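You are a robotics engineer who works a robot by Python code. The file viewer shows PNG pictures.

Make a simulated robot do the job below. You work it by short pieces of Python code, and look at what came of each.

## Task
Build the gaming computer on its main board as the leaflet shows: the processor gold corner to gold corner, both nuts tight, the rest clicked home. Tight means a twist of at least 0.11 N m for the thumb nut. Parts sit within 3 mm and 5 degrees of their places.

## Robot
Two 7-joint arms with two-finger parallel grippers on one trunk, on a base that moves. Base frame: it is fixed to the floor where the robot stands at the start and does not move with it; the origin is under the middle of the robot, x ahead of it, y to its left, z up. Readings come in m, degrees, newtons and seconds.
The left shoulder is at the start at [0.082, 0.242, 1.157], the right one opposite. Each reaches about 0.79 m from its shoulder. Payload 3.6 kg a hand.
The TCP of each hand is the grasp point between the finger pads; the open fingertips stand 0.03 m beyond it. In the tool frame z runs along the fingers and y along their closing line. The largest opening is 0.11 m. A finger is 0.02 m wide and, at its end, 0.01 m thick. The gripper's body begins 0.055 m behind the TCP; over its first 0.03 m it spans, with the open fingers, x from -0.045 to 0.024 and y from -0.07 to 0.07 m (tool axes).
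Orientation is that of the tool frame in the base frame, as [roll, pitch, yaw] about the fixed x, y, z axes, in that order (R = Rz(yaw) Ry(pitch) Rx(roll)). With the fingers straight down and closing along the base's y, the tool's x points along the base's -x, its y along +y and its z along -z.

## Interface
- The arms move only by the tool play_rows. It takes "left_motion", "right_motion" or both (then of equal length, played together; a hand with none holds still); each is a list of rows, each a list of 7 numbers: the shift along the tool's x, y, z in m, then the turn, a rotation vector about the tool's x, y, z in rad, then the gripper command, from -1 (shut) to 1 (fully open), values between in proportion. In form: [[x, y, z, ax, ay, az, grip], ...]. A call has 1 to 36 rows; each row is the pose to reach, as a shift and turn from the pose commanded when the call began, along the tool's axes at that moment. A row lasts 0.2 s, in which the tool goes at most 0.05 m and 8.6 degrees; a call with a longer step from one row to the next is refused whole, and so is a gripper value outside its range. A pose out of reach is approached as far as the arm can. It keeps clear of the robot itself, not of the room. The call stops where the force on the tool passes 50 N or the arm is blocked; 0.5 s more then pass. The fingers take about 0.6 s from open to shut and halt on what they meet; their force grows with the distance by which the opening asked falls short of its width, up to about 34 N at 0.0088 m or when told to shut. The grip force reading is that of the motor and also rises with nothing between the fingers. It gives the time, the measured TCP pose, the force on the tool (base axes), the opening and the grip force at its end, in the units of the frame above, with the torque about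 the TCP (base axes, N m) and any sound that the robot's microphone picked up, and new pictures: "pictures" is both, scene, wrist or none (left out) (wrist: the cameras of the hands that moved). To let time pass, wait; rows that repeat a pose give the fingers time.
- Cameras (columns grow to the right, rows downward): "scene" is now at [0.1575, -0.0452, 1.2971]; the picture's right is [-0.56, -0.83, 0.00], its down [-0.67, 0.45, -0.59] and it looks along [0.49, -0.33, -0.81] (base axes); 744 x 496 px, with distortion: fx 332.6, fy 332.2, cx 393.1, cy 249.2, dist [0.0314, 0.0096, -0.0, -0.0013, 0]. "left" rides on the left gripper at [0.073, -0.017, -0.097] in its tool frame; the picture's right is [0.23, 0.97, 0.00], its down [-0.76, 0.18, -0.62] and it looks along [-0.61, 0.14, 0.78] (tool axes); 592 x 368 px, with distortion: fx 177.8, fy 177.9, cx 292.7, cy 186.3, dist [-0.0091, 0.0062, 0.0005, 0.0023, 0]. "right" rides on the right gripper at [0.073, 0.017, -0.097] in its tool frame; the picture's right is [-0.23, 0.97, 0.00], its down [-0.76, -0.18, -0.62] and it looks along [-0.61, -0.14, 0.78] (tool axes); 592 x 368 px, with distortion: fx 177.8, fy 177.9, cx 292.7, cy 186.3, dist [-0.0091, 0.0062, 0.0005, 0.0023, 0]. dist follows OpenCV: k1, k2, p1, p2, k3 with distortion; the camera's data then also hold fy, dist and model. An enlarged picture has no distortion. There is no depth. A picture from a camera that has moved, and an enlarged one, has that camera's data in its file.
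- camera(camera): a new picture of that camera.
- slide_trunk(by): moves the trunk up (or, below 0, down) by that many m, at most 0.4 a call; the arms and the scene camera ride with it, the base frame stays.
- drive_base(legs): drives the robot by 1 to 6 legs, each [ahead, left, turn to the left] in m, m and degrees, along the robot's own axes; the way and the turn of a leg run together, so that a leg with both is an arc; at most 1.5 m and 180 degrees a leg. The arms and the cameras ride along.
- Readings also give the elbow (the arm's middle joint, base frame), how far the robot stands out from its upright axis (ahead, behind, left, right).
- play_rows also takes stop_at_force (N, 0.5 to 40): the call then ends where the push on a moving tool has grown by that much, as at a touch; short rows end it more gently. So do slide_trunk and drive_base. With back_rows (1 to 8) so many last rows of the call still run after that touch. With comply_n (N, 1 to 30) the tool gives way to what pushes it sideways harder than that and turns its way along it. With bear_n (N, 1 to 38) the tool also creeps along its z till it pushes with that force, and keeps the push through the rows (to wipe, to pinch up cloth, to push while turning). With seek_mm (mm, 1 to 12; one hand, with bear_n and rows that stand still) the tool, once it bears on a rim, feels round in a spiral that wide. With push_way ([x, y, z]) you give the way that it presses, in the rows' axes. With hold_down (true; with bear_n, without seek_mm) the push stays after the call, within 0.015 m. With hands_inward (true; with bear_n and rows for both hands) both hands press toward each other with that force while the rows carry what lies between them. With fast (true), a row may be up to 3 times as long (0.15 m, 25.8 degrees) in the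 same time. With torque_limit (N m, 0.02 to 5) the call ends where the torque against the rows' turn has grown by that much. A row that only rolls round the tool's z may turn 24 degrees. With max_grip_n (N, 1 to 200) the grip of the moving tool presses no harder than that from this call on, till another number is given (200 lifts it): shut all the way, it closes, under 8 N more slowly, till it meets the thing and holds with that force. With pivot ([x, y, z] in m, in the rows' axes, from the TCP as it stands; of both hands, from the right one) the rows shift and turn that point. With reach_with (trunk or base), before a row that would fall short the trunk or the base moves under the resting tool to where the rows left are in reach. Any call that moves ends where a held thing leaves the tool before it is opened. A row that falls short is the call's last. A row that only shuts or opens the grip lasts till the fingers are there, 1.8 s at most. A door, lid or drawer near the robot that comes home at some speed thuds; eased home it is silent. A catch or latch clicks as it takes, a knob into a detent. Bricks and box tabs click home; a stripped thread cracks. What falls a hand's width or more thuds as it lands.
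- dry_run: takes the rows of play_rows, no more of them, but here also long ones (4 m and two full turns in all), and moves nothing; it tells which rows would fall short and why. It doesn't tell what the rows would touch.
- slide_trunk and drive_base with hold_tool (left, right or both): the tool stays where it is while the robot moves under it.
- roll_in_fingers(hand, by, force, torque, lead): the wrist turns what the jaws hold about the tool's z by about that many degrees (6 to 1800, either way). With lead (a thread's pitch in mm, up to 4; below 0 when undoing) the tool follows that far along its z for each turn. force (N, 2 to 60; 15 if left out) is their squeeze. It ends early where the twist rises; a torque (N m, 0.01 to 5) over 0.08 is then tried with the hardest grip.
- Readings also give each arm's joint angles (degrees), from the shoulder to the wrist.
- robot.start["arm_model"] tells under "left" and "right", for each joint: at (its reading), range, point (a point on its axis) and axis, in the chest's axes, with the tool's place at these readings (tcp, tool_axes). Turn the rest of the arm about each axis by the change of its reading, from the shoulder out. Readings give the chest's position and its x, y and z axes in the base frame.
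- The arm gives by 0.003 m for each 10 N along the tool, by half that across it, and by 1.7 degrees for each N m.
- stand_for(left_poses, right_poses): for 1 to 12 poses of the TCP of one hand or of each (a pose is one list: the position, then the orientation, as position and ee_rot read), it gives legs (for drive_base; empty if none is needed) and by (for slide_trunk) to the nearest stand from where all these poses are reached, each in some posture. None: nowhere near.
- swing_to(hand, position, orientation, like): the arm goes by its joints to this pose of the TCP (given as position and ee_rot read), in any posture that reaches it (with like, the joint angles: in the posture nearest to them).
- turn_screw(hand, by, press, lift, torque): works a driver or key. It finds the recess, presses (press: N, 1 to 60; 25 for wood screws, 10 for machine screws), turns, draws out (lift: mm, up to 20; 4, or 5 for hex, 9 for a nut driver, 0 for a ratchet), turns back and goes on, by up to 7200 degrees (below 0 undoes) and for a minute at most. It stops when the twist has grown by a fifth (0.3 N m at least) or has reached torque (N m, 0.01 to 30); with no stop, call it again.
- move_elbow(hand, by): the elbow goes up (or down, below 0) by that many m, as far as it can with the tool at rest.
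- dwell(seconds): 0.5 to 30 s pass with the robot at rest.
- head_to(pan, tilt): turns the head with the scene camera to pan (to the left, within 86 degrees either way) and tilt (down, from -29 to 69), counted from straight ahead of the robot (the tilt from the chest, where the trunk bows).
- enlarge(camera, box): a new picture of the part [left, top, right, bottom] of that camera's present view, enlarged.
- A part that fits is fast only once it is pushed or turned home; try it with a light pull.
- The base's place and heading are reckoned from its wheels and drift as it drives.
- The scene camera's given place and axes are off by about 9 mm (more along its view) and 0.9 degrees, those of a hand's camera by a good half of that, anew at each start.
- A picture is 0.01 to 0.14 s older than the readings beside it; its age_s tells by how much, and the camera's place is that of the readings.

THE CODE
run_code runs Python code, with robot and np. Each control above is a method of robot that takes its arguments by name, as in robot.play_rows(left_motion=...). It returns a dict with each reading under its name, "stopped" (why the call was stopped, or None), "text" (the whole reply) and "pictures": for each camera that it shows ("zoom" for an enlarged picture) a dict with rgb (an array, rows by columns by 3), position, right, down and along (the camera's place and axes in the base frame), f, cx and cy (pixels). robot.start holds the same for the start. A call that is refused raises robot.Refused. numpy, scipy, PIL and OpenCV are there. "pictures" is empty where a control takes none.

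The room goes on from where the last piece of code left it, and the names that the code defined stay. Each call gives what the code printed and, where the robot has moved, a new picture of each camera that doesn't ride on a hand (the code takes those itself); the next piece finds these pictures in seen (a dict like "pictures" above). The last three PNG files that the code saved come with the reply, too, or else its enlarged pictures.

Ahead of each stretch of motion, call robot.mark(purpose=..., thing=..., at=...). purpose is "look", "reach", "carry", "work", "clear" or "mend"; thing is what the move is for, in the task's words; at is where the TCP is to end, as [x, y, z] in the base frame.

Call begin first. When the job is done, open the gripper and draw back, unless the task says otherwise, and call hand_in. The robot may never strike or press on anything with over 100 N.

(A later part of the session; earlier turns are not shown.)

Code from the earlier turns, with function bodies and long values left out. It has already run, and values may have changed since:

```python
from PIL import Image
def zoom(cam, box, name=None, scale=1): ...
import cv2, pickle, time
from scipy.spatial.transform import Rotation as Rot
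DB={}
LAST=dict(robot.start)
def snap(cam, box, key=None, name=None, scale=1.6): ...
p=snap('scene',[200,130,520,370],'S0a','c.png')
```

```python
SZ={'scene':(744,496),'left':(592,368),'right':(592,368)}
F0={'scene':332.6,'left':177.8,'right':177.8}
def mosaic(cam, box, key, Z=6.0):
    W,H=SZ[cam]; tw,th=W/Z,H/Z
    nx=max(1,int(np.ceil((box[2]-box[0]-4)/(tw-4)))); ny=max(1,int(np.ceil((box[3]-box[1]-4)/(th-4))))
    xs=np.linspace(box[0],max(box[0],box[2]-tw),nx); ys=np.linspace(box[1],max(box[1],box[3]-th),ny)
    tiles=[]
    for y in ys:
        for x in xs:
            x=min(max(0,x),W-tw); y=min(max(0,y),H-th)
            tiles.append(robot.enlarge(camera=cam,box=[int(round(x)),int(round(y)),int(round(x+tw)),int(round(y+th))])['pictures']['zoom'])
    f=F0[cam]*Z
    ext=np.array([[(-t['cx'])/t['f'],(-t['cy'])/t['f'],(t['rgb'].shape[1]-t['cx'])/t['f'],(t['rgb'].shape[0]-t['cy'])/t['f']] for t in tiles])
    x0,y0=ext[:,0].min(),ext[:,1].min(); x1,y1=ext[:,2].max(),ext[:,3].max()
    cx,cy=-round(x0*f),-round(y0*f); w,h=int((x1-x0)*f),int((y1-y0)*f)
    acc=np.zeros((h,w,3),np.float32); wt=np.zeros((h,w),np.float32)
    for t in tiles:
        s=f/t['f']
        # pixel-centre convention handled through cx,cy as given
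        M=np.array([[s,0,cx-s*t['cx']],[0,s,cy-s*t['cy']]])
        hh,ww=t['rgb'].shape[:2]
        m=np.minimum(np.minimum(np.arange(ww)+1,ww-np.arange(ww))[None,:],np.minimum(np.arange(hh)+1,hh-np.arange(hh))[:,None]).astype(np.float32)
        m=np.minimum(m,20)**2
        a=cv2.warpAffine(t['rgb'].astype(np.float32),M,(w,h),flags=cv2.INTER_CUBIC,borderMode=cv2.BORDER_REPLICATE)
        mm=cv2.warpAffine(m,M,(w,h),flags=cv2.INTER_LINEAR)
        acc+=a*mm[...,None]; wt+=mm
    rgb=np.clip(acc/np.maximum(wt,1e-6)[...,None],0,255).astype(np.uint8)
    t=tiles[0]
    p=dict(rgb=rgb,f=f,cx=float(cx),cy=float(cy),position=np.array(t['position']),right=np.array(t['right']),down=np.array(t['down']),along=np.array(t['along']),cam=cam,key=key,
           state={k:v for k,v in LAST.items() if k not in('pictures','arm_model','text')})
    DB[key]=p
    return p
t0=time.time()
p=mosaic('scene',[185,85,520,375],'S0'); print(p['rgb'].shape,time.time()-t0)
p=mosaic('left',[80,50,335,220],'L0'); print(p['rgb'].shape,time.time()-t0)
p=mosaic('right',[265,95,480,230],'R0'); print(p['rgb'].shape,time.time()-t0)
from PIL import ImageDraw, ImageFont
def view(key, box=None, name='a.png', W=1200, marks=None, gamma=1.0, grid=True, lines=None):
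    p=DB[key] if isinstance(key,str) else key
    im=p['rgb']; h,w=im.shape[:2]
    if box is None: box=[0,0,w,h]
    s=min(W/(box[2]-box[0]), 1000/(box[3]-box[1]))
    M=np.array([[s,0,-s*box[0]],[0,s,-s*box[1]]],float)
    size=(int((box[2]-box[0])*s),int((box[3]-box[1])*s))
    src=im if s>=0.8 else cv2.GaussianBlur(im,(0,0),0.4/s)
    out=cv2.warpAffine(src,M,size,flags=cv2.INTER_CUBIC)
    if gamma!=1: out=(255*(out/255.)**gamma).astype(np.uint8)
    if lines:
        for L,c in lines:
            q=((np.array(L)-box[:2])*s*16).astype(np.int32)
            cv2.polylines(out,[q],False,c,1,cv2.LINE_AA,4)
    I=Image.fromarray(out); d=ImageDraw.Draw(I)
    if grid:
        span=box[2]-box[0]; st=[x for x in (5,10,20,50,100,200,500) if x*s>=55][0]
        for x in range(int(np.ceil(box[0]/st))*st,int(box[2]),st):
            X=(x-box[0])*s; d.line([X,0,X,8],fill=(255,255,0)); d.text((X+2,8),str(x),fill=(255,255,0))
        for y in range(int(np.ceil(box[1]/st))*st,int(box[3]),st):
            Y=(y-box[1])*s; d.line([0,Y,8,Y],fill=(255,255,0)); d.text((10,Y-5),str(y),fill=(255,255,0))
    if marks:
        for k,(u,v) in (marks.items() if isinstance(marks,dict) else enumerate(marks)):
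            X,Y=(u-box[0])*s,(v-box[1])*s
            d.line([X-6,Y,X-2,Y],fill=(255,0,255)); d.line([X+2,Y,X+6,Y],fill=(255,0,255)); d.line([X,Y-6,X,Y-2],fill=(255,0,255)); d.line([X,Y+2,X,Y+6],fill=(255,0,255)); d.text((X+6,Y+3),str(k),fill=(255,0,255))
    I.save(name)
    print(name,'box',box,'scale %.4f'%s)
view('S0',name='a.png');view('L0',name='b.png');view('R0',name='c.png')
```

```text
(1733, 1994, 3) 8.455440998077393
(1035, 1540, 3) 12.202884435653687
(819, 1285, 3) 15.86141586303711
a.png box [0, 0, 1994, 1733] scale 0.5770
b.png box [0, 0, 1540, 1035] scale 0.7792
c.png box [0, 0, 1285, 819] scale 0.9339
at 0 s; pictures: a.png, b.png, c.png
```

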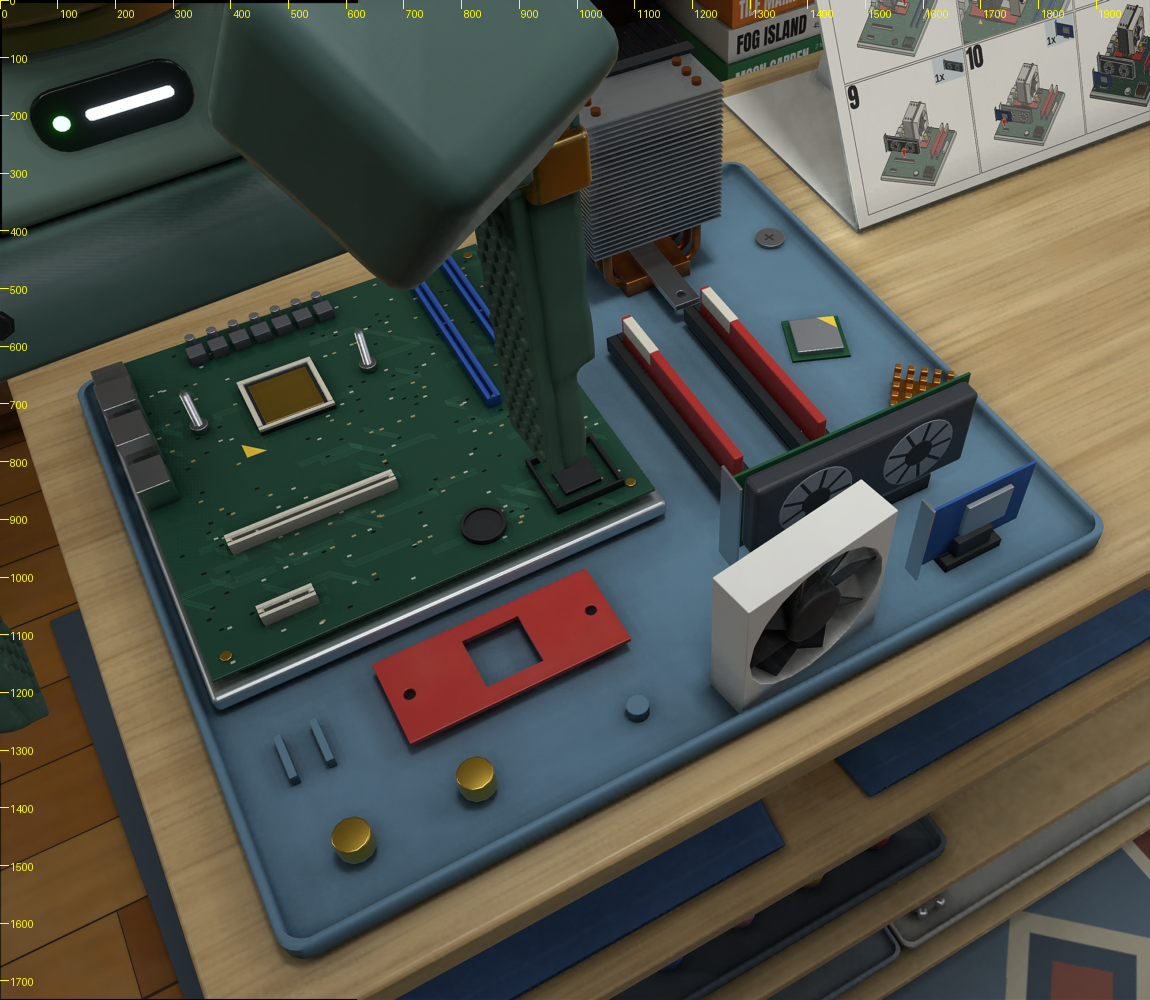

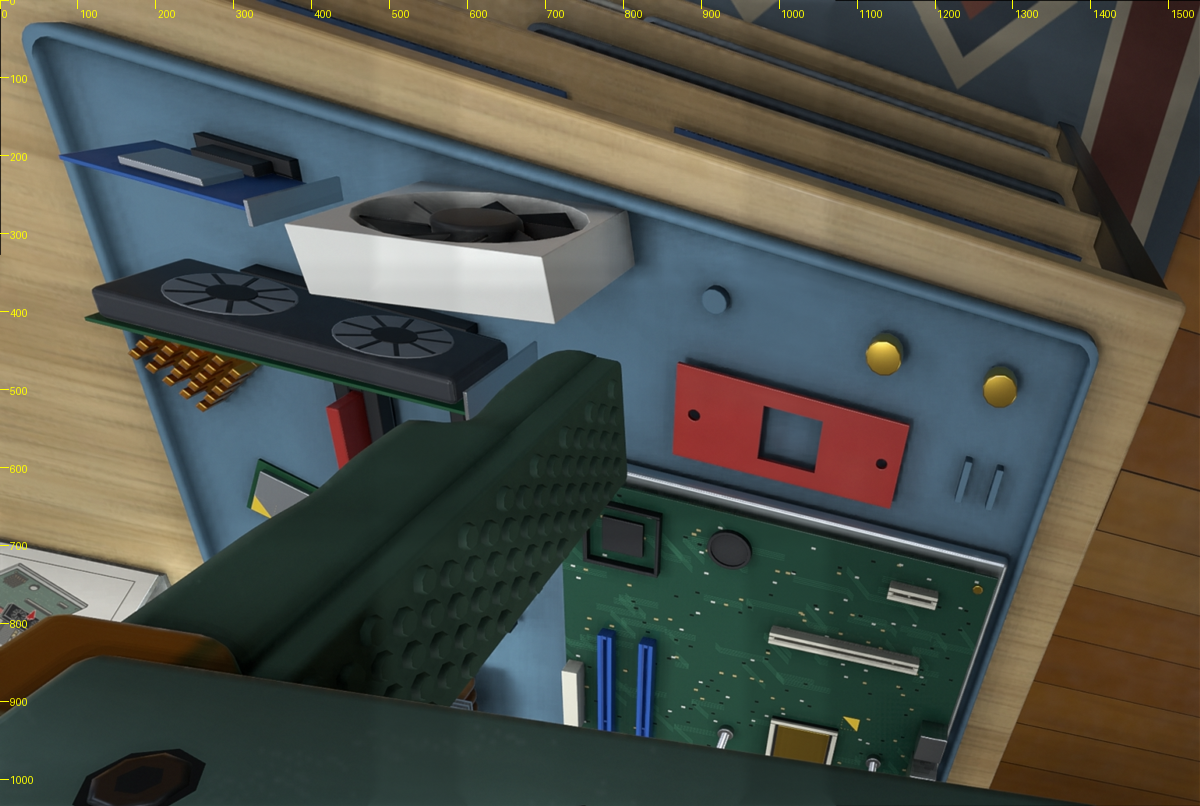

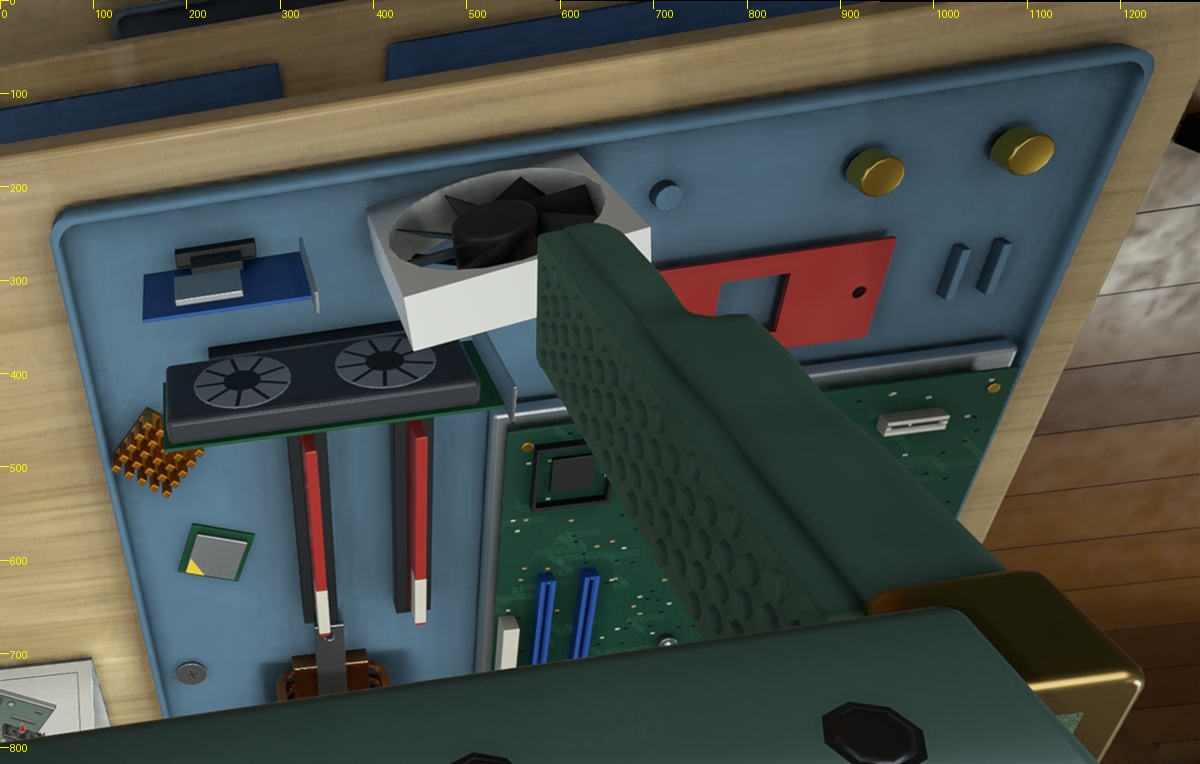

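```python
def camRT(p):
    R=np.array([p['right'],p['down'],p['along']],float)
    U,_,Vt=np.linalg.svd(R); R=U@Vt
    return R,np.array(p['position'],float)
CORR={}   # key -> (R,C) corrected
def RT(key):
    return CORR[key] if key in CORR else camRT(DB[key])
def ray(key,uv):
    p=DB[key]; R,C=RT(key)
    d=R.T@np.array([(uv[0]-p['cx'])/p['f'],(uv[1]-p['cy'])/p['f'],1.]); return C,d/np.linalg.norm(d)
def proj(key,X):
    p=DB[key]; R,C=RT(key); q=(np.asarray(X,float)-C)@R.T
    return np.stack([q[...,0]/q[...,2]*p['f']+p['cx'],q[...,1]/q[...,2]*p['f']+p['cy']],-1)
def onz(key,uv,z):
    C,d=ray(key,uv); return C+d*(z-C[2])/d[2]
def tri(obs):
    A=np.zeros((3,3));b=np.zeros(3); rs=[ray(k,uv) for k,uv in obs.items()]
    for C,d in rs:
        P=np.eye(3)-np.outer(d,d);A+=P;b+=P@C
    X=np.linalg.solve(A,b)
    return X,[np.linalg.norm(np.cross(X-C,d))*1000 for C,d in rs]
sc={'S0':.5770,'L0':.7792,'R0':.9339}
raw={'nut1':{'S0':(352,834),'L0':(1000,389),'R0':(1029,154)},
'nut2':{'S0':(476,773),'L0':(883,357),'R0':(881,176)},
'ped':{'S0':(637,706),'L0':(714,300),'R0':(668,196)},
'plhL':{'S0':(409,694),'L0':(881,464),'R0':(859,292)},
'plhR':{'S0':(591,610),'L0':(693,415)},
'scrNL':{'S0':(225,656),'L0':(978,590),'R0':(993,387)},
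'scrNR':{'S0':(631,482),'R0':(528,447)},
'bat':{'S0':(770,237),'R0':(191,673)},
'fanNR':{'S0':(897,511),'L0':(285,224),'R0':(402,295)},
'fanFR':{'S0':(862,480),'L0':(309,293),'R0':(414,350)},
'fanNL':{'S0':(749,613),'L0':(542,257)},
'cpuG':{'S0':(834,317),'R0':(187,573)},
}
np.set_printoptions(precision=4,suppress=True,linewidth=160)
for n,o in raw.items():
    X,e=tri({k:np.array(v)/sc[k] for k,v in o.items()}); print(n,X,np.round(e,1))
```

```text
nut1 [ 0.4343 -0.0285  0.7966] [9.2 4.2 7.2]
nut2 [ 0.4293 -0.0902  0.7993] [9.8 4.9 6.7]
ped [ 0.4223 -0.1758  0.7907] [10.6  6.   6.1]
plhL [ 0.492  -0.0831  0.7909] [10.   5.5  6.1]
plhR [ 0.5406 -0.2144  0.6871] [5.9 5.9]
scrNL [ 0.5572 -0.0137  0.8008] [9.1 5.  5.3]
scrNR [ 0.5358 -0.2407  0.8048] [7.2 7.2]
bat [ 0.6895 -0.4492  0.7812] [6.3 6.3]
fanNR [ 0.3978 -0.3092  0.8796] [10.1  6.3  4.5]
fanFR [ 0.4217 -0.3066  0.881 ] [10.5  6.3  4.8]
fanNL [ 0.4099 -0.2407  0.8258] [5.7 5.7]
cpuG [ 0.5961 -0.4326  0.7867] [7.7 7.7]
at 0 s; pictures: none, as the robot has not moved
```

```python
p=mosaic('scene',[90,190,220,310],'S0f1')
p=mosaic('scene',[550,50,700,170],'S0f2')
view('S0f1',name='a.png',gamma=0.6); view('S0f2',name='b.png',gamma=0.6); view('S0',[780,550,1100,850],name='c.png',gamma=0.6)
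```

```text
a.png box [0, 0, 766, 712] scale 1.4045
b.png box [0, 0, 887, 712] scale 1.3529
c.png box [780, 550, 1100, 850] scale 3.3333
at 0 s; pictures: a.png, b.png, c.png
```

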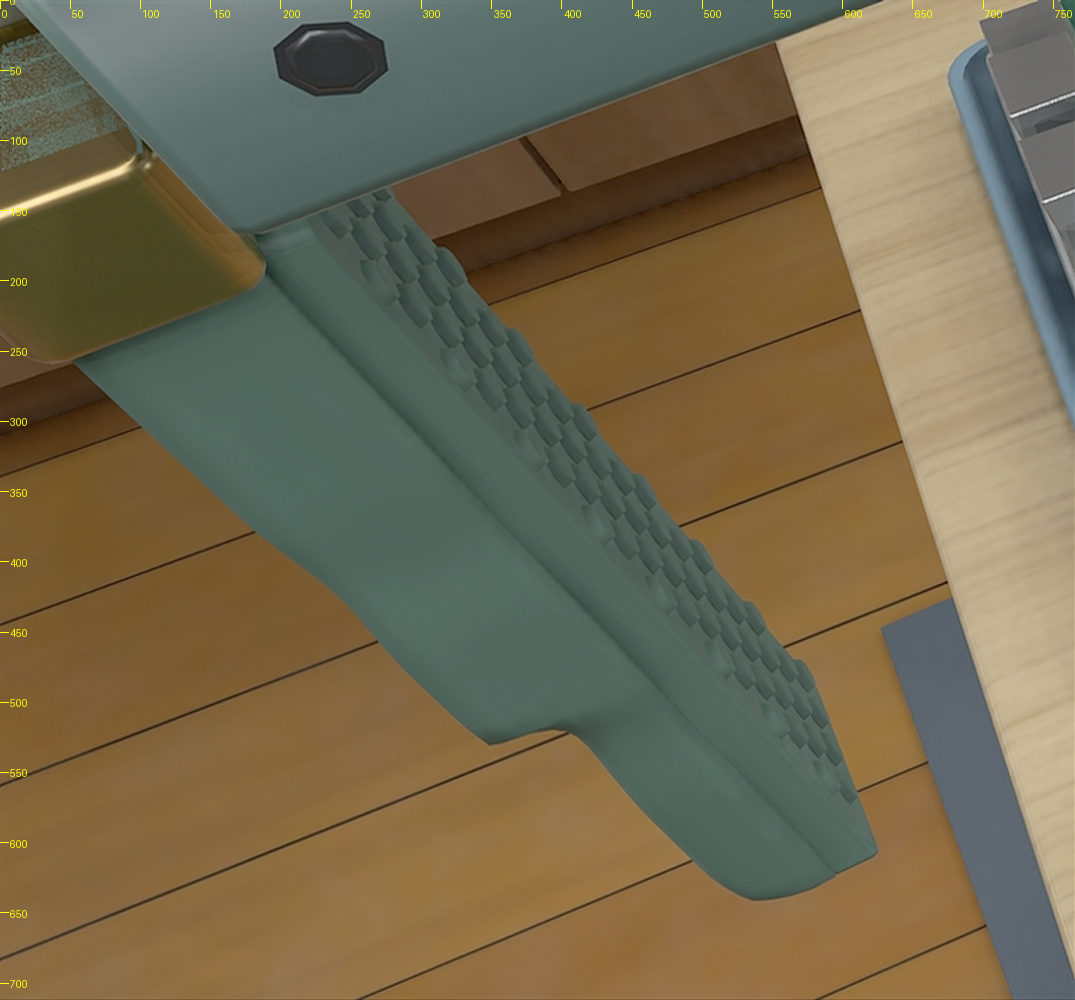

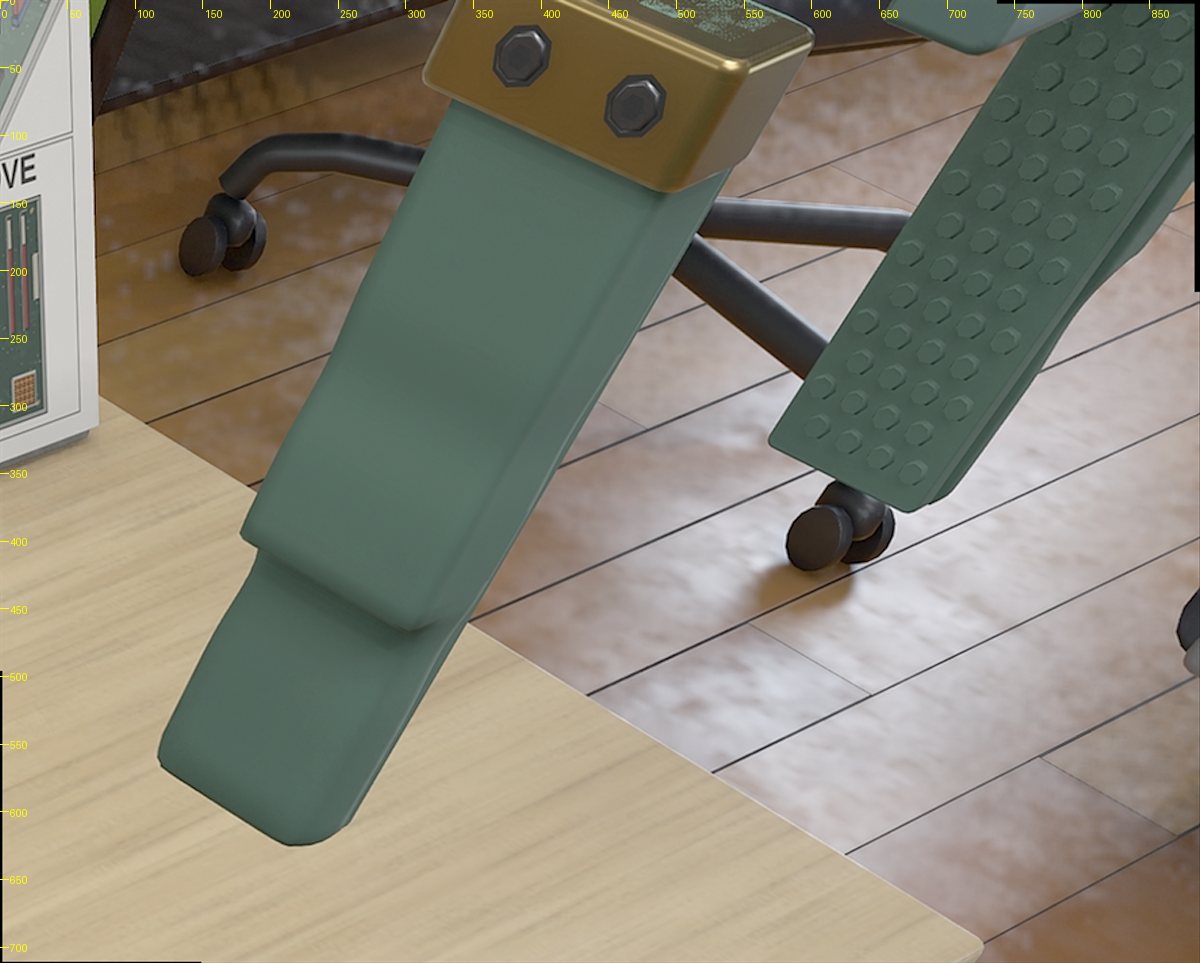

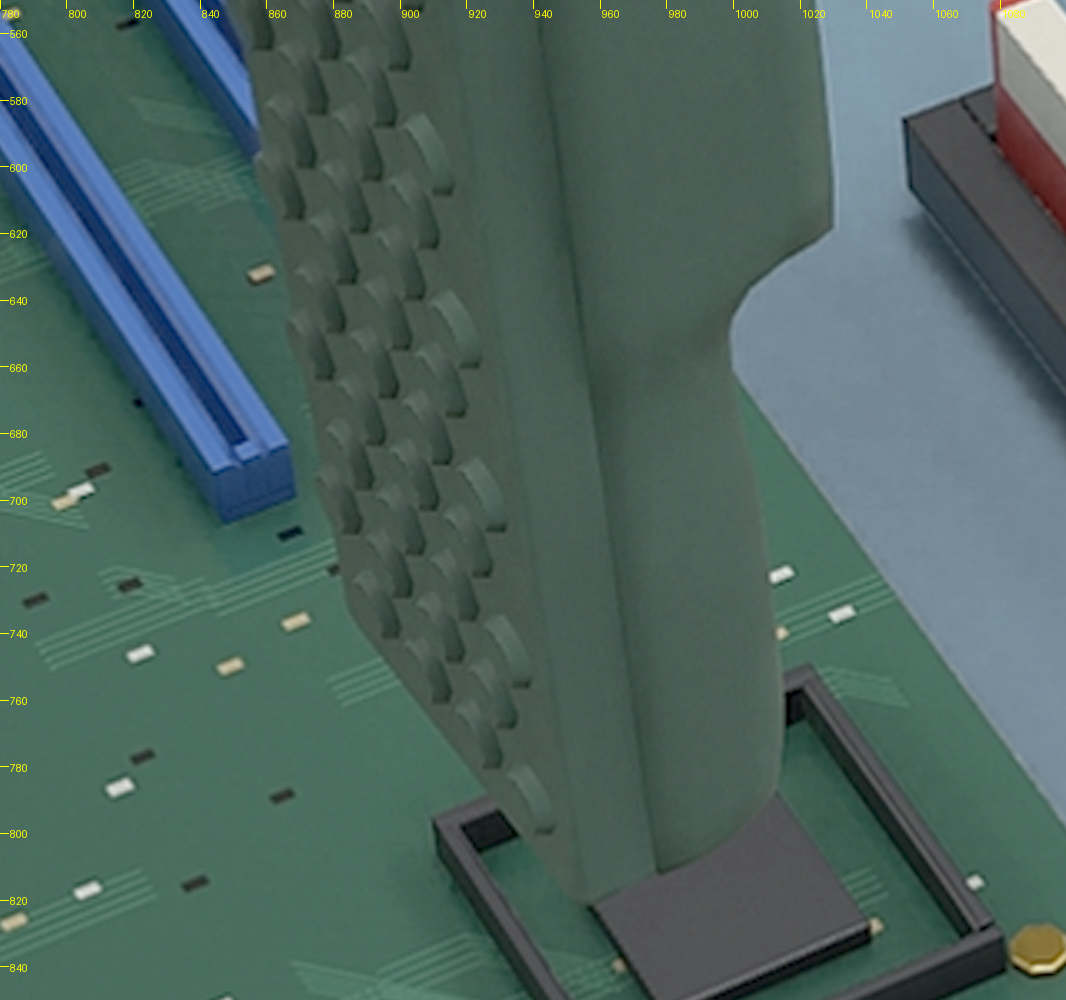

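```python
p=mosaic('left',[100,110,450,280],'L0f')
p=mosaic('right',[140,120,480,280],'R0f')
view('L0f',name='a.png',gamma=0.6,W=1500); view('R0f',name='b.png',gamma=0.6,W=1500)
r=robot.enlarge(camera='scene',box=[0,0,372,248]); Image.fromarray(r['pictures']['zoom']['rgb']).resize((1190,800)).save('c.png')
```

```text
a.png box [0, 0, 2108, 1036] scale 0.7116
b.png box [0, 0, 2043, 976] scale 0.7342
at 0 s; pictures: a.png, b.png, c.png
```

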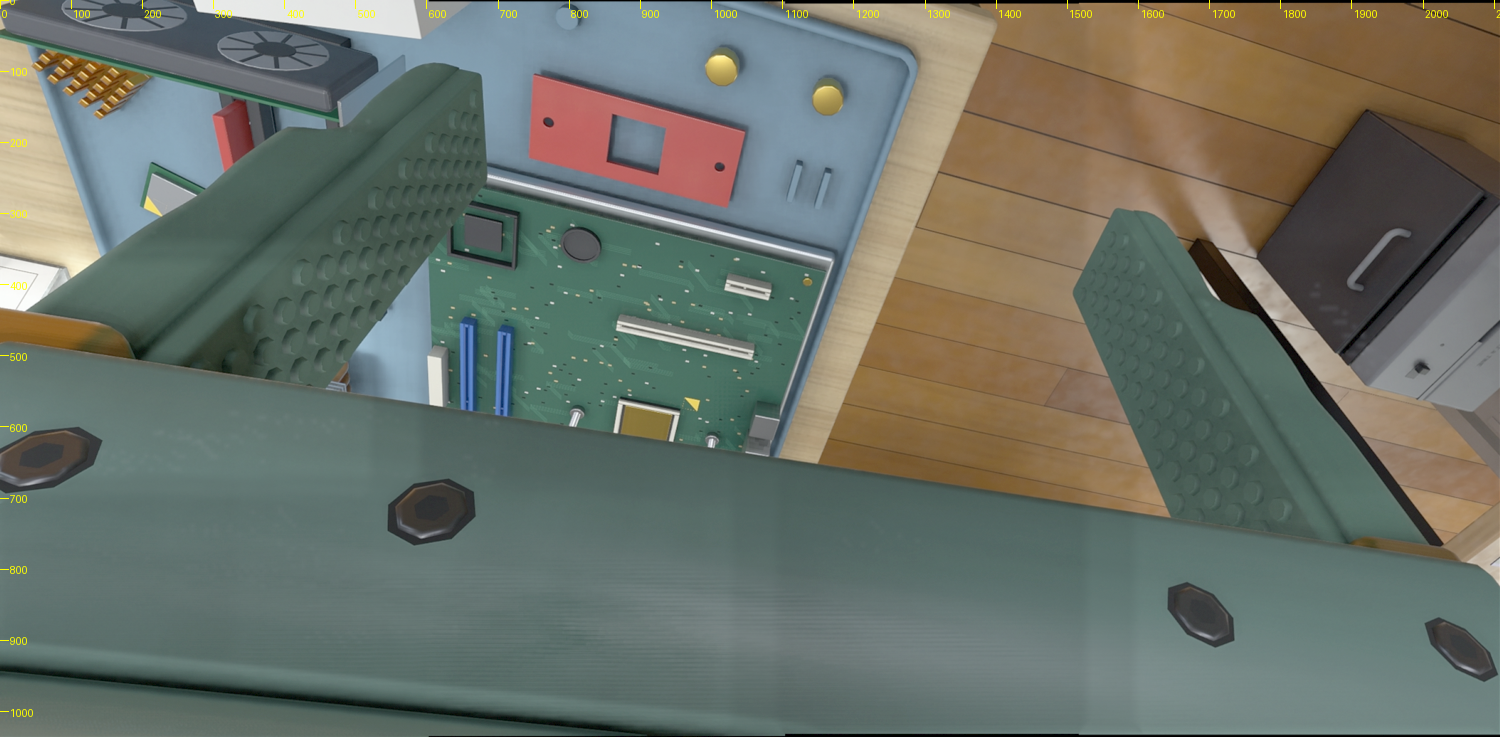

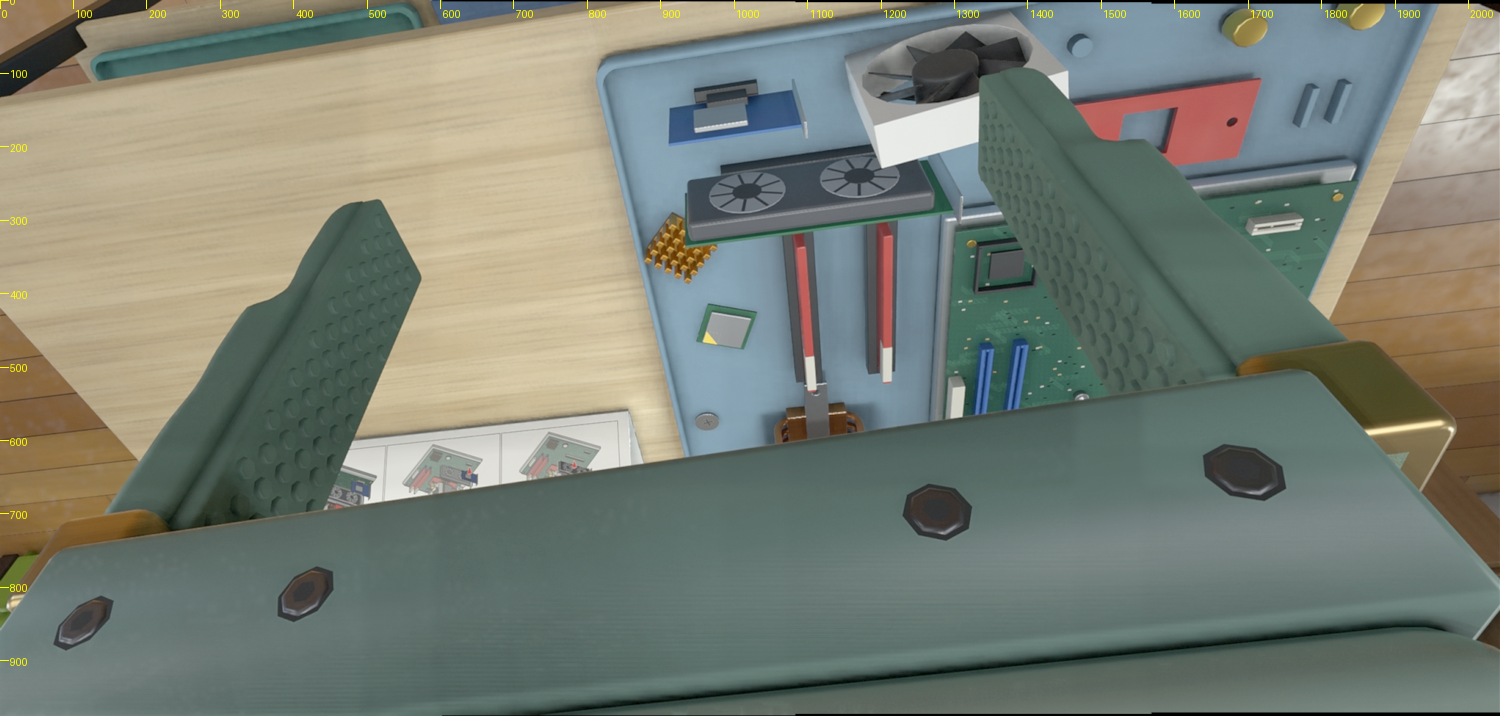

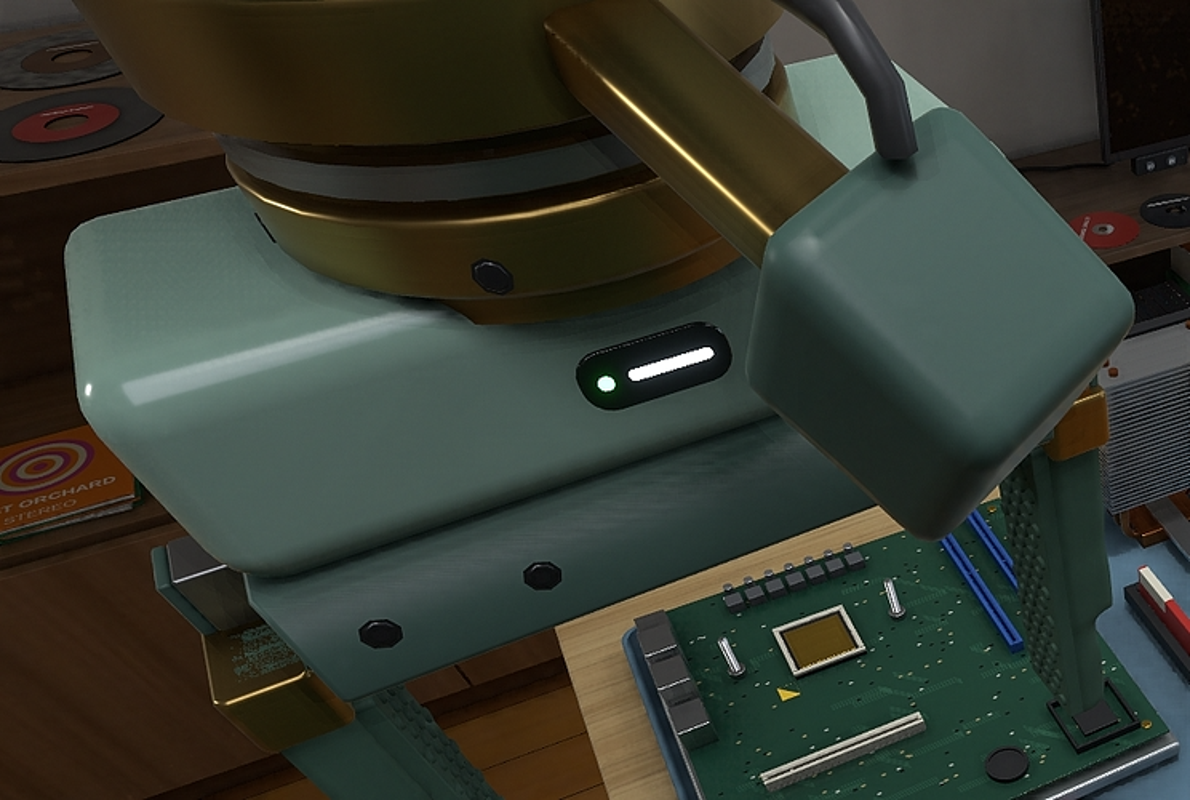

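```python
p=mosaic('scene',[95,150,220,225],'S0f3')
def patches(items,name='a.png',half=30,cols=5,size=240,gamma=0.7):
    n=len(items); rows=(n+cols-1)//cols
    sheet=Image.new('RGB',(cols*size,rows*size))
    s=size/(2*half)
    for i,(lab,key,(u,v)) in enumerate(items):
        im=DB[key]['rgb']
        M=np.array([[s,0,size/2-s*u],[0,s,size/2-s*v]],float)
        o=cv2.warpAffine(im,M,(size,size),flags=cv2.INTER_CUBIC)
        o=(255*(o/255.)**gamma).astype(np.uint8)
        I=Image.fromarray(o); d=ImageDraw.Draw(I); c=size//2
        for a,b in((-12,-4),(4,12)):
            d.line([c+a,c,c+b,c],fill=(255,0,255)); d.line([c,c+a,c,c+b],fill=(255,0,255))
        d.point([c,c],fill=(255,0,255))
        d.text((2,2),'%s %s'%(lab,key),fill=(255,255,0)); d.rectangle([0,0,size-1,size-1],outline=(0,0,0))
        sheet.paste(I,((i%cols)*size,(i//cols)*size))
    sheet.save(name); print(name,'scale',s,'cell',size)
view('S0f3',name='b.png',gamma=0.6)
TO={}  # tool point obs: (key, hand, name) -> uv
def add(key,hand,d,s=1):
    for n,uv in d.items(): TO[(key,hand,n)]=np.array(uv,float)/s
add('L0f','left',{'c+-':(481,73),'c--':(487,180),'c++':(1115,208),'c-+':(1073,293),'sb-':(42,457),'sa-':(431,511),'sa+':(1201,614),'sb+':(1461,649)},.7116)
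add('R0f','right',{'c+-':(380,200),'c--':(421,278),'c++':(979,78),'c-+':(979,175),'sb-':(84,622),'sa-':(305,594),'sa+':(937,511),'sb+':(1245,472)},.7342)
add('S0f1','left',{'c++':(877,853),'c-+':(810,672),'sb+':(331,58)},1.4045)
add('S0','left',{'c+-':(955,821),'c--':(885,732)})
add('S0f2','right',{'c+-':(912,513),'c--':(768,442)},1.3529)
patches([(k[2],k[0],v) for k,v in TO.items() if k[2][0]=='c'],'a.png',half=30)
patches([(k[2],k[0],v) for k,v in TO.items() if k[2][0]=='s'],'c.png',half=100,size=300,cols=4)
```

```text
b.png box [0, 0, 739, 493] scale 1.6238
a.png scale 4.0 cell 240
c.png scale 1.5 cell 300
at 0 s; pictures: b.png, a.png, c.png
```

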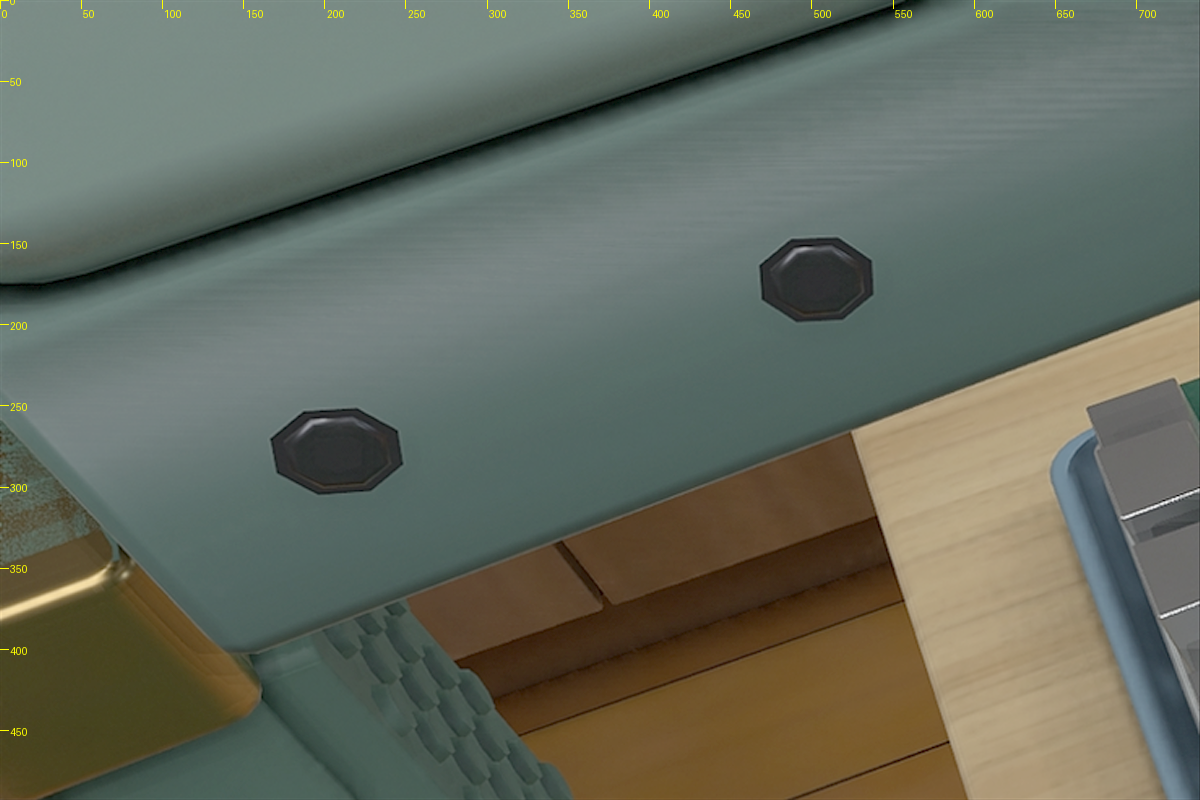

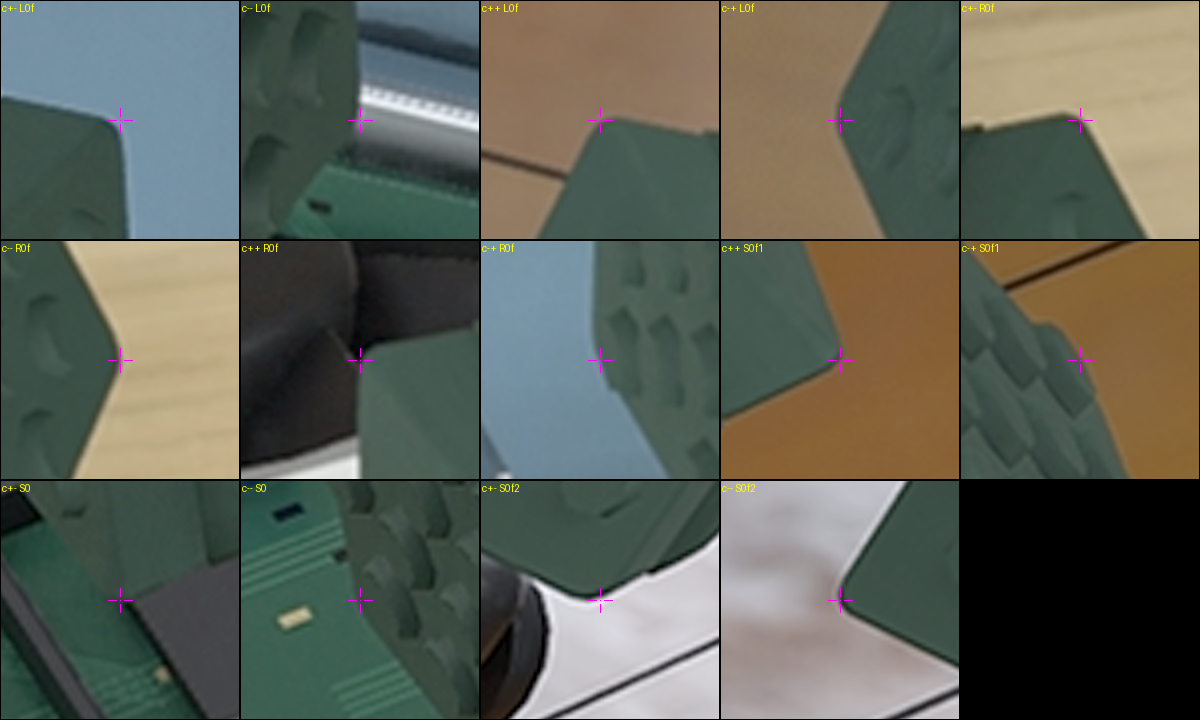

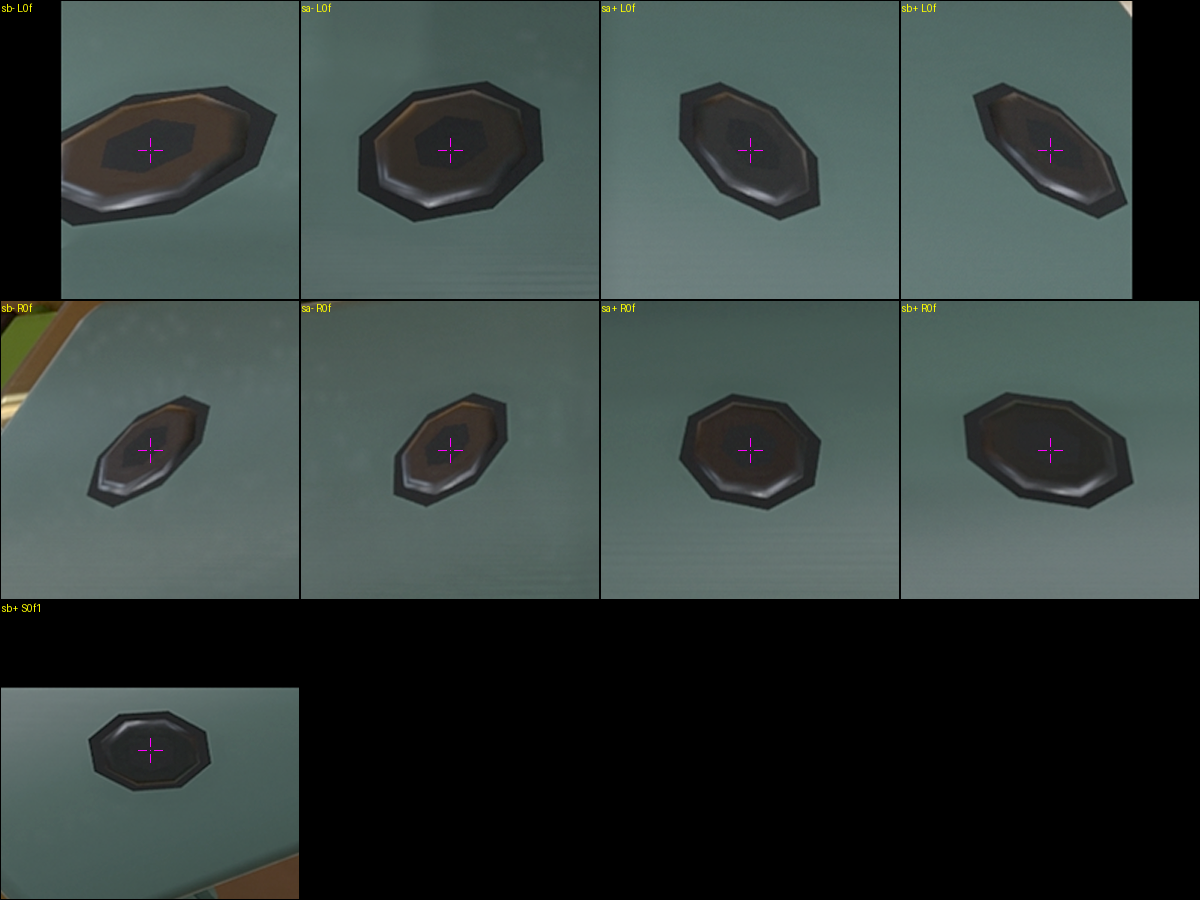

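```python
from scipy.optimize import least_squares
from scipy.sparse import lil_matrix
add('S0f3','left',{'sb+':(337,451),'sa+':(816,279)},1.6238); del TO[('S0f1','left','sb+')]
del TO[('S0f1','left','c-+')]; del TO[('S0','left','c--')]
TO[('R0f','right','c-+')]+=np.array([-1.5,-3]); TO[('S0f2','right','c+-')]+=np.array([-3,0.5]); TO[('S0f2','right','c--')]+=np.array([-1,1])
TO[('L0f','left','c++')]+=np.array([0,-1]); TO[('L0f','left','c-+')]+=np.array([-1,-1]); TO[('R0f','right','c+-')]+=np.array([-0.5,-1.5]);TO[('R0f','right','c--')]+=np.array([0.7,0]);TO[('R0f','right','c++')]+=np.array([0,-1.5]);TO[('S0f1','left','c++')]+=np.array([1,0.7])
WO={}   # world obs: name -> {key: uv}
WS={}   # sigma px
PLANE={} # name -> plane group
for n,o in raw.items():
    WO[n]={k:np.array(v)/sc[k] for k,v in o.items()}; WS[n]=2.0
PLANE.update(scrNL='scr',scrNR='scr',nut1='nut',nut2='nut',plhL='pl',plhR='pl',fanNR='fan',fanFR='fan',fanNL='fan')
def toolpose(st,hand):
    return Rot.from_euler('xyz',st[hand+'_ee_rot'],degrees=True).as_matrix(),np.array(st[hand+'_position'],float)
MOUNT={c:np.zeros(6) for c in('scene','left','right')}
WP={}; ZP={}; SN={}; TP=dict(cx=0.01,cy=0.0,cz=0.03,sx=0.025,sz=-0.062,sa=0.03,sb=0.055)
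def sid(key): return DB[key]['state']['time_s']
def cam_pose(key,mount,sn):
    p=DB[key]
    if '_RC' not in p: p['_RC']=camRT(p)
    R,C=p['_RC']
    if sn is not None:
        o=C if p['cam']=='scene' else np.array(p['state'][p['cam']+'_position'])
        Q=Rot.from_rotvec(sn[3:]).as_matrix(); C=o+Q@(C-o)+sn[:3]; R=R@Q.T
    return Rot.from_rotvec(mount[3:]).as_matrix()@R, C+R.T@mount[:3]
def toolpt(n,w,tp):
    sg=lambda c:1 if c=='+' else -1
    if n[0]=='c': return np.array([sg(n[1])*tp['cx'],sg(n[2])*(w/2+tp['cy']),tp['cz']])
    return np.array([tp['sx'],sg(n[2])*tp['s'+n[1]],tp['sz']])
SNS=dict(scene=(0.0004,0.0012),left=(0.0003,0.0010),right=(0.0003,0.0010))
ZFIX={}
def BA(verbose=True,loss='soft_l1'):
    names=[n for n in WO if len(WO[n])>=2 or (n in PLANE and len(WO[n])>=1 and False)]
    keys=sorted({k for n in names for k in WO[n]}|{k[0] for k in TO})
    sts=sorted({(sid(k),DB[k]['cam']) for k in keys}|{(sid(k[0]),k[1]) for k in TO})
    planes=sorted({PLANE[n] for n in names if n in PLANE})
    idx={};x0=[]
    def reg(k,v):
        idx[k]=np.arange(len(x0),len(x0)+len(v)); x0.extend(v)
    for c in MOUNT: reg(('m',c),MOUNT[c])
    for s in sts: reg(('s',s),SN.get(s,np.zeros(6)))
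    tk=list(TP); reg('tp',[TP[k] for k in tk])
    for n in names:
        if n not in WP: WP[n]=tri(WO[n])[0]
    for g in planes: reg(('z',g),[ZP.get(g,np.median([WP[n][2] for n in names if PLANE.get(n)==g]))])
    PI=np.zeros((len(names),3),int)
    for i,n in enumerate(names):
        reg(('p',n),WP[n][:2] if n in PLANE else WP[n])
        PI[i]=list(idx[('p',n)])+([idx[('z',PLANE[n])][0]] if n in PLANE else [])
    x0=np.array(x0)
    byk={k:[i for i,n in enumerate(names) if k in WO[n]] for k in keys}
    uvk={k:np.array([WO[names[i]][k] for i in byk[k]]).reshape(-1,2) for k in keys}
    sgk={k:np.array([WS.get(names[i],1.) for i in byk[k]]) for k in keys}
    tpo=[(k,toolpose(DB[k[0]]['state'],k[1])) for k in TO]
    tp0=np.array([.01,0,.03,.025,-.062,.03,.055]); tps=np.array([.0004,.0006,.0004,.01,.01,.01,.01])
    def res(x,dep=None):
        out=[]; P=x[PI]; cams={}
        for k in keys:
            p=DB[k]; cm=p['cam']; R,C=cams[k]=cam_pose(k,x[idx[('m',cm)]],x[idx[('s',(sid(k),cm))]])
            if not byk[k]: continue
            q=(P[byk[k]]-C)@R.T
            e=(q[:,:2]/q[:,2:]*p['f']+[p['cx'],p['cy']]-uvk[k])/sgk[k][:,None]; out.append(e.ravel())
            if dep is not None:
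                for i in byk[k]:
                    d=np.r_[idx[('m',cm)],idx[('s',(sid(k),cm))],PI[i]]; dep+= [((names[i],k),d)]*2
        tp=dict(zip(tk,x[idx['tp']]))
        for k,(Rt,t) in tpo:
            p=DB[k[0]]; sn=x[idx[('s',(sid(k[0]),k[1]))]]
            X=t+sn[:3]+Rot.from_rotvec(sn[3:]).apply(Rt@toolpt(k[2],p['state'][k[1]+'_gripper_width'],tp))
            R,C=cams[k[0]]; q=R@(X-C)
            out.append((q[:2]/q[2]*p['f']+[p['cx'],p['cy']]-TO[k])/2.0)
            if dep is not None:
                d=np.r_[idx[('m',p['cam'])],idx[('s',(sid(k[0]),p['cam']))],idx[('s',(sid(k[0]),k[1]))],idx['tp']]; dep+=[(k,d)]*2
        for c in MOUNT:
            s=1 if c=='scene' else .6
            out.append(x[idx[('m',c)]]/(s*np.array([.006,.006,.009,.012,.012,.012])))
            if dep is not None: dep+=[(('m',c),[j]) for j in idx[('m',c)]]
        for s in sts:
            a,b=SNS[s[1]]; out.append(x[idx[('s',s)]]/np.array([a]*3+[b]*3))
            if dep is not None: dep+=[(('s',s),[j]) for j in idx[('s',s)]]
        out.append((x[idx['tp']]-tp0)/tps)
        if dep is not None: dep+=[('tp',[j]) for j in idx['tp']]
        for g,(z,s) in ZFIX.items():
            if g in planes:
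                out.append((x[idx[('z',g)]]-z)/s)
                if dep is not None: dep.append((('zfix',g),idx[('z',g)]))
        return np.concatenate(out)
    dep=[]; r0=res(x0,dep); S=lil_matrix((len(r0),len(x0)),dtype=int)
    for i,(_,d) in enumerate(dep): S[i,d]=1
    from scipy.optimize._numdiff import approx_derivative, group_columns
    S=S.tocsr(); groups=group_columns(S); x=x0.copy()
    for it in range(25):
        r=res(x); J=approx_derivative(res,x,method='2-point',abs_step=1e-7,sparsity=(S,groups),f0=r)
        w=1/np.sqrt(1+(r/2.0)**2) if it>2 else np.ones_like(r)
        Jw=J.multiply(w[:,None]).tocsr(); H=(J.T@Jw).toarray(); g=Jw.T@r
        dx=-np.linalg.solve(H+1e-3*np.eye(len(x)),g); x=x+dx
        if it>4 and np.abs(dx).max()<2e-6: break
    r=res(x); cov=np.linalg.inv(H); sd=np.sqrt(np.diag(cov))
    for c in MOUNT: MOUNT[c]=x[idx[('m',c)]]
    for s in sts: SN[s]=x[idx[('s',s)]]
    TP.update(zip(tk,x[idx['tp']]))
    for g in planes: ZP[g]=x[idx[('z',g)]][0]
    for i,n in enumerate(names): WP[n]=x[PI[i]]
    refresh()
    if verbose:
        print('rms',np.sqrt(np.mean(r**2)),'n',len(r),'it',it)
        for c in MOUNT: print(c,np.round(MOUNT[c][:3]*1e3,2),np.round(np.degrees(MOUNT[c][3:]),3),'sd',np.round(sd[idx[('m',c)]][:3]*1e3,2),np.round(np.degrees(sd[idx[('m',c)]][3:]),3))
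        print({k:round(float(v)*1e3,2) for k,v in TP.items()})
        print({g:(round(float(ZP[g]),4),round(float(sd[idx[('z',g)]][0])*1e3,2)) for g in planes})
        for s in sts: print(s,np.round(SN[s][:3]*1e3,2),np.round(np.degrees(SN[s][3:]),3))
        bad=np.argsort(-np.abs(r))[:8]; print([(dep[i][0],round(float(r[i]),1)) for i in bad])
    return dep,r
def refresh():
    for k,p in DB.items():
        CORR[k]=cam_pose(k,MOUNT[p['cam']],SN.get((sid(k),p['cam'])))
BA()
for n in WP: print(n,WP[n])
```

```text
rms 0.5102170654530477 n 149 it 5
scene [-11.86  -4.34   8.04] [-0.895 -0.362  0.296] sd [1.   1.14 0.92] [0.229 0.167 0.113]
left [5.21 4.29 9.54] [-0.408  0.132 -0.332] sd [0.18 0.61 0.65] [0.243 0.083 0.069]
right [ 0.89  1.2  -3.05] [ 0.185 -0.329  0.474] sd [0.26 0.65 0.68] [0.238 0.108 0.073]
{'cx': 9.66, 'cy': 0.81, 'cz': 30.02, 'sx': 23.41, 'sz': -63.91, 'sa': 25.3, 'sb': 46.09}
{'fan': (0.8799, 1.32), 'nut': (0.8074, 1.99), 'pl': (0.8001, 2.37), 'scr': (0.8142, 2.34)}
(0.0, 'left') [ 0.11 -0.04  0.12] [-0.018 -0.015  0.019]
(0.0, 'right') [-0.13  0.03 -0.11] [0.005 0.022 0.01 ]
(0.0, 'scene') [ 0.04  0.02 -0.  ] [-0.008 -0.004  0.   ]
[(('m', 'scene'), -2.0), (('m', 'left'), 1.8), (('S0', 'left', 'c+-'), 1.7), (('m', 'left'), 1.4), ('tp', 1.3), (('m', 'scene'), -1.3), (('m', 'left'), 1.2), (('m', 'right'), 1.1)]
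nut1 [ 0.4353 -0.0279  0.8074]
nut2 [ 0.4317 -0.0877  0.8074]
ped [ 0.4267 -0.1719  0.7957]
plhL [ 0.4926 -0.0807  0.8001]
plhR [ 0.4864 -0.1807  0.8001]
scrNL [ 0.5527 -0.014   0.8142]
scrNR [ 0.5392 -0.2378  0.8142]
bat [ 0.6937 -0.444   0.7923]
fanNR [ 0.4048 -0.3049  0.8799]
fanFR [ 0.4292 -0.3029  0.8799]
fanNL [ 0.3959 -0.214   0.8799]
cpuG [ 0.6017 -0.4284  0.7957]
at 0 s; pictures: none, as the robot has not moved
```

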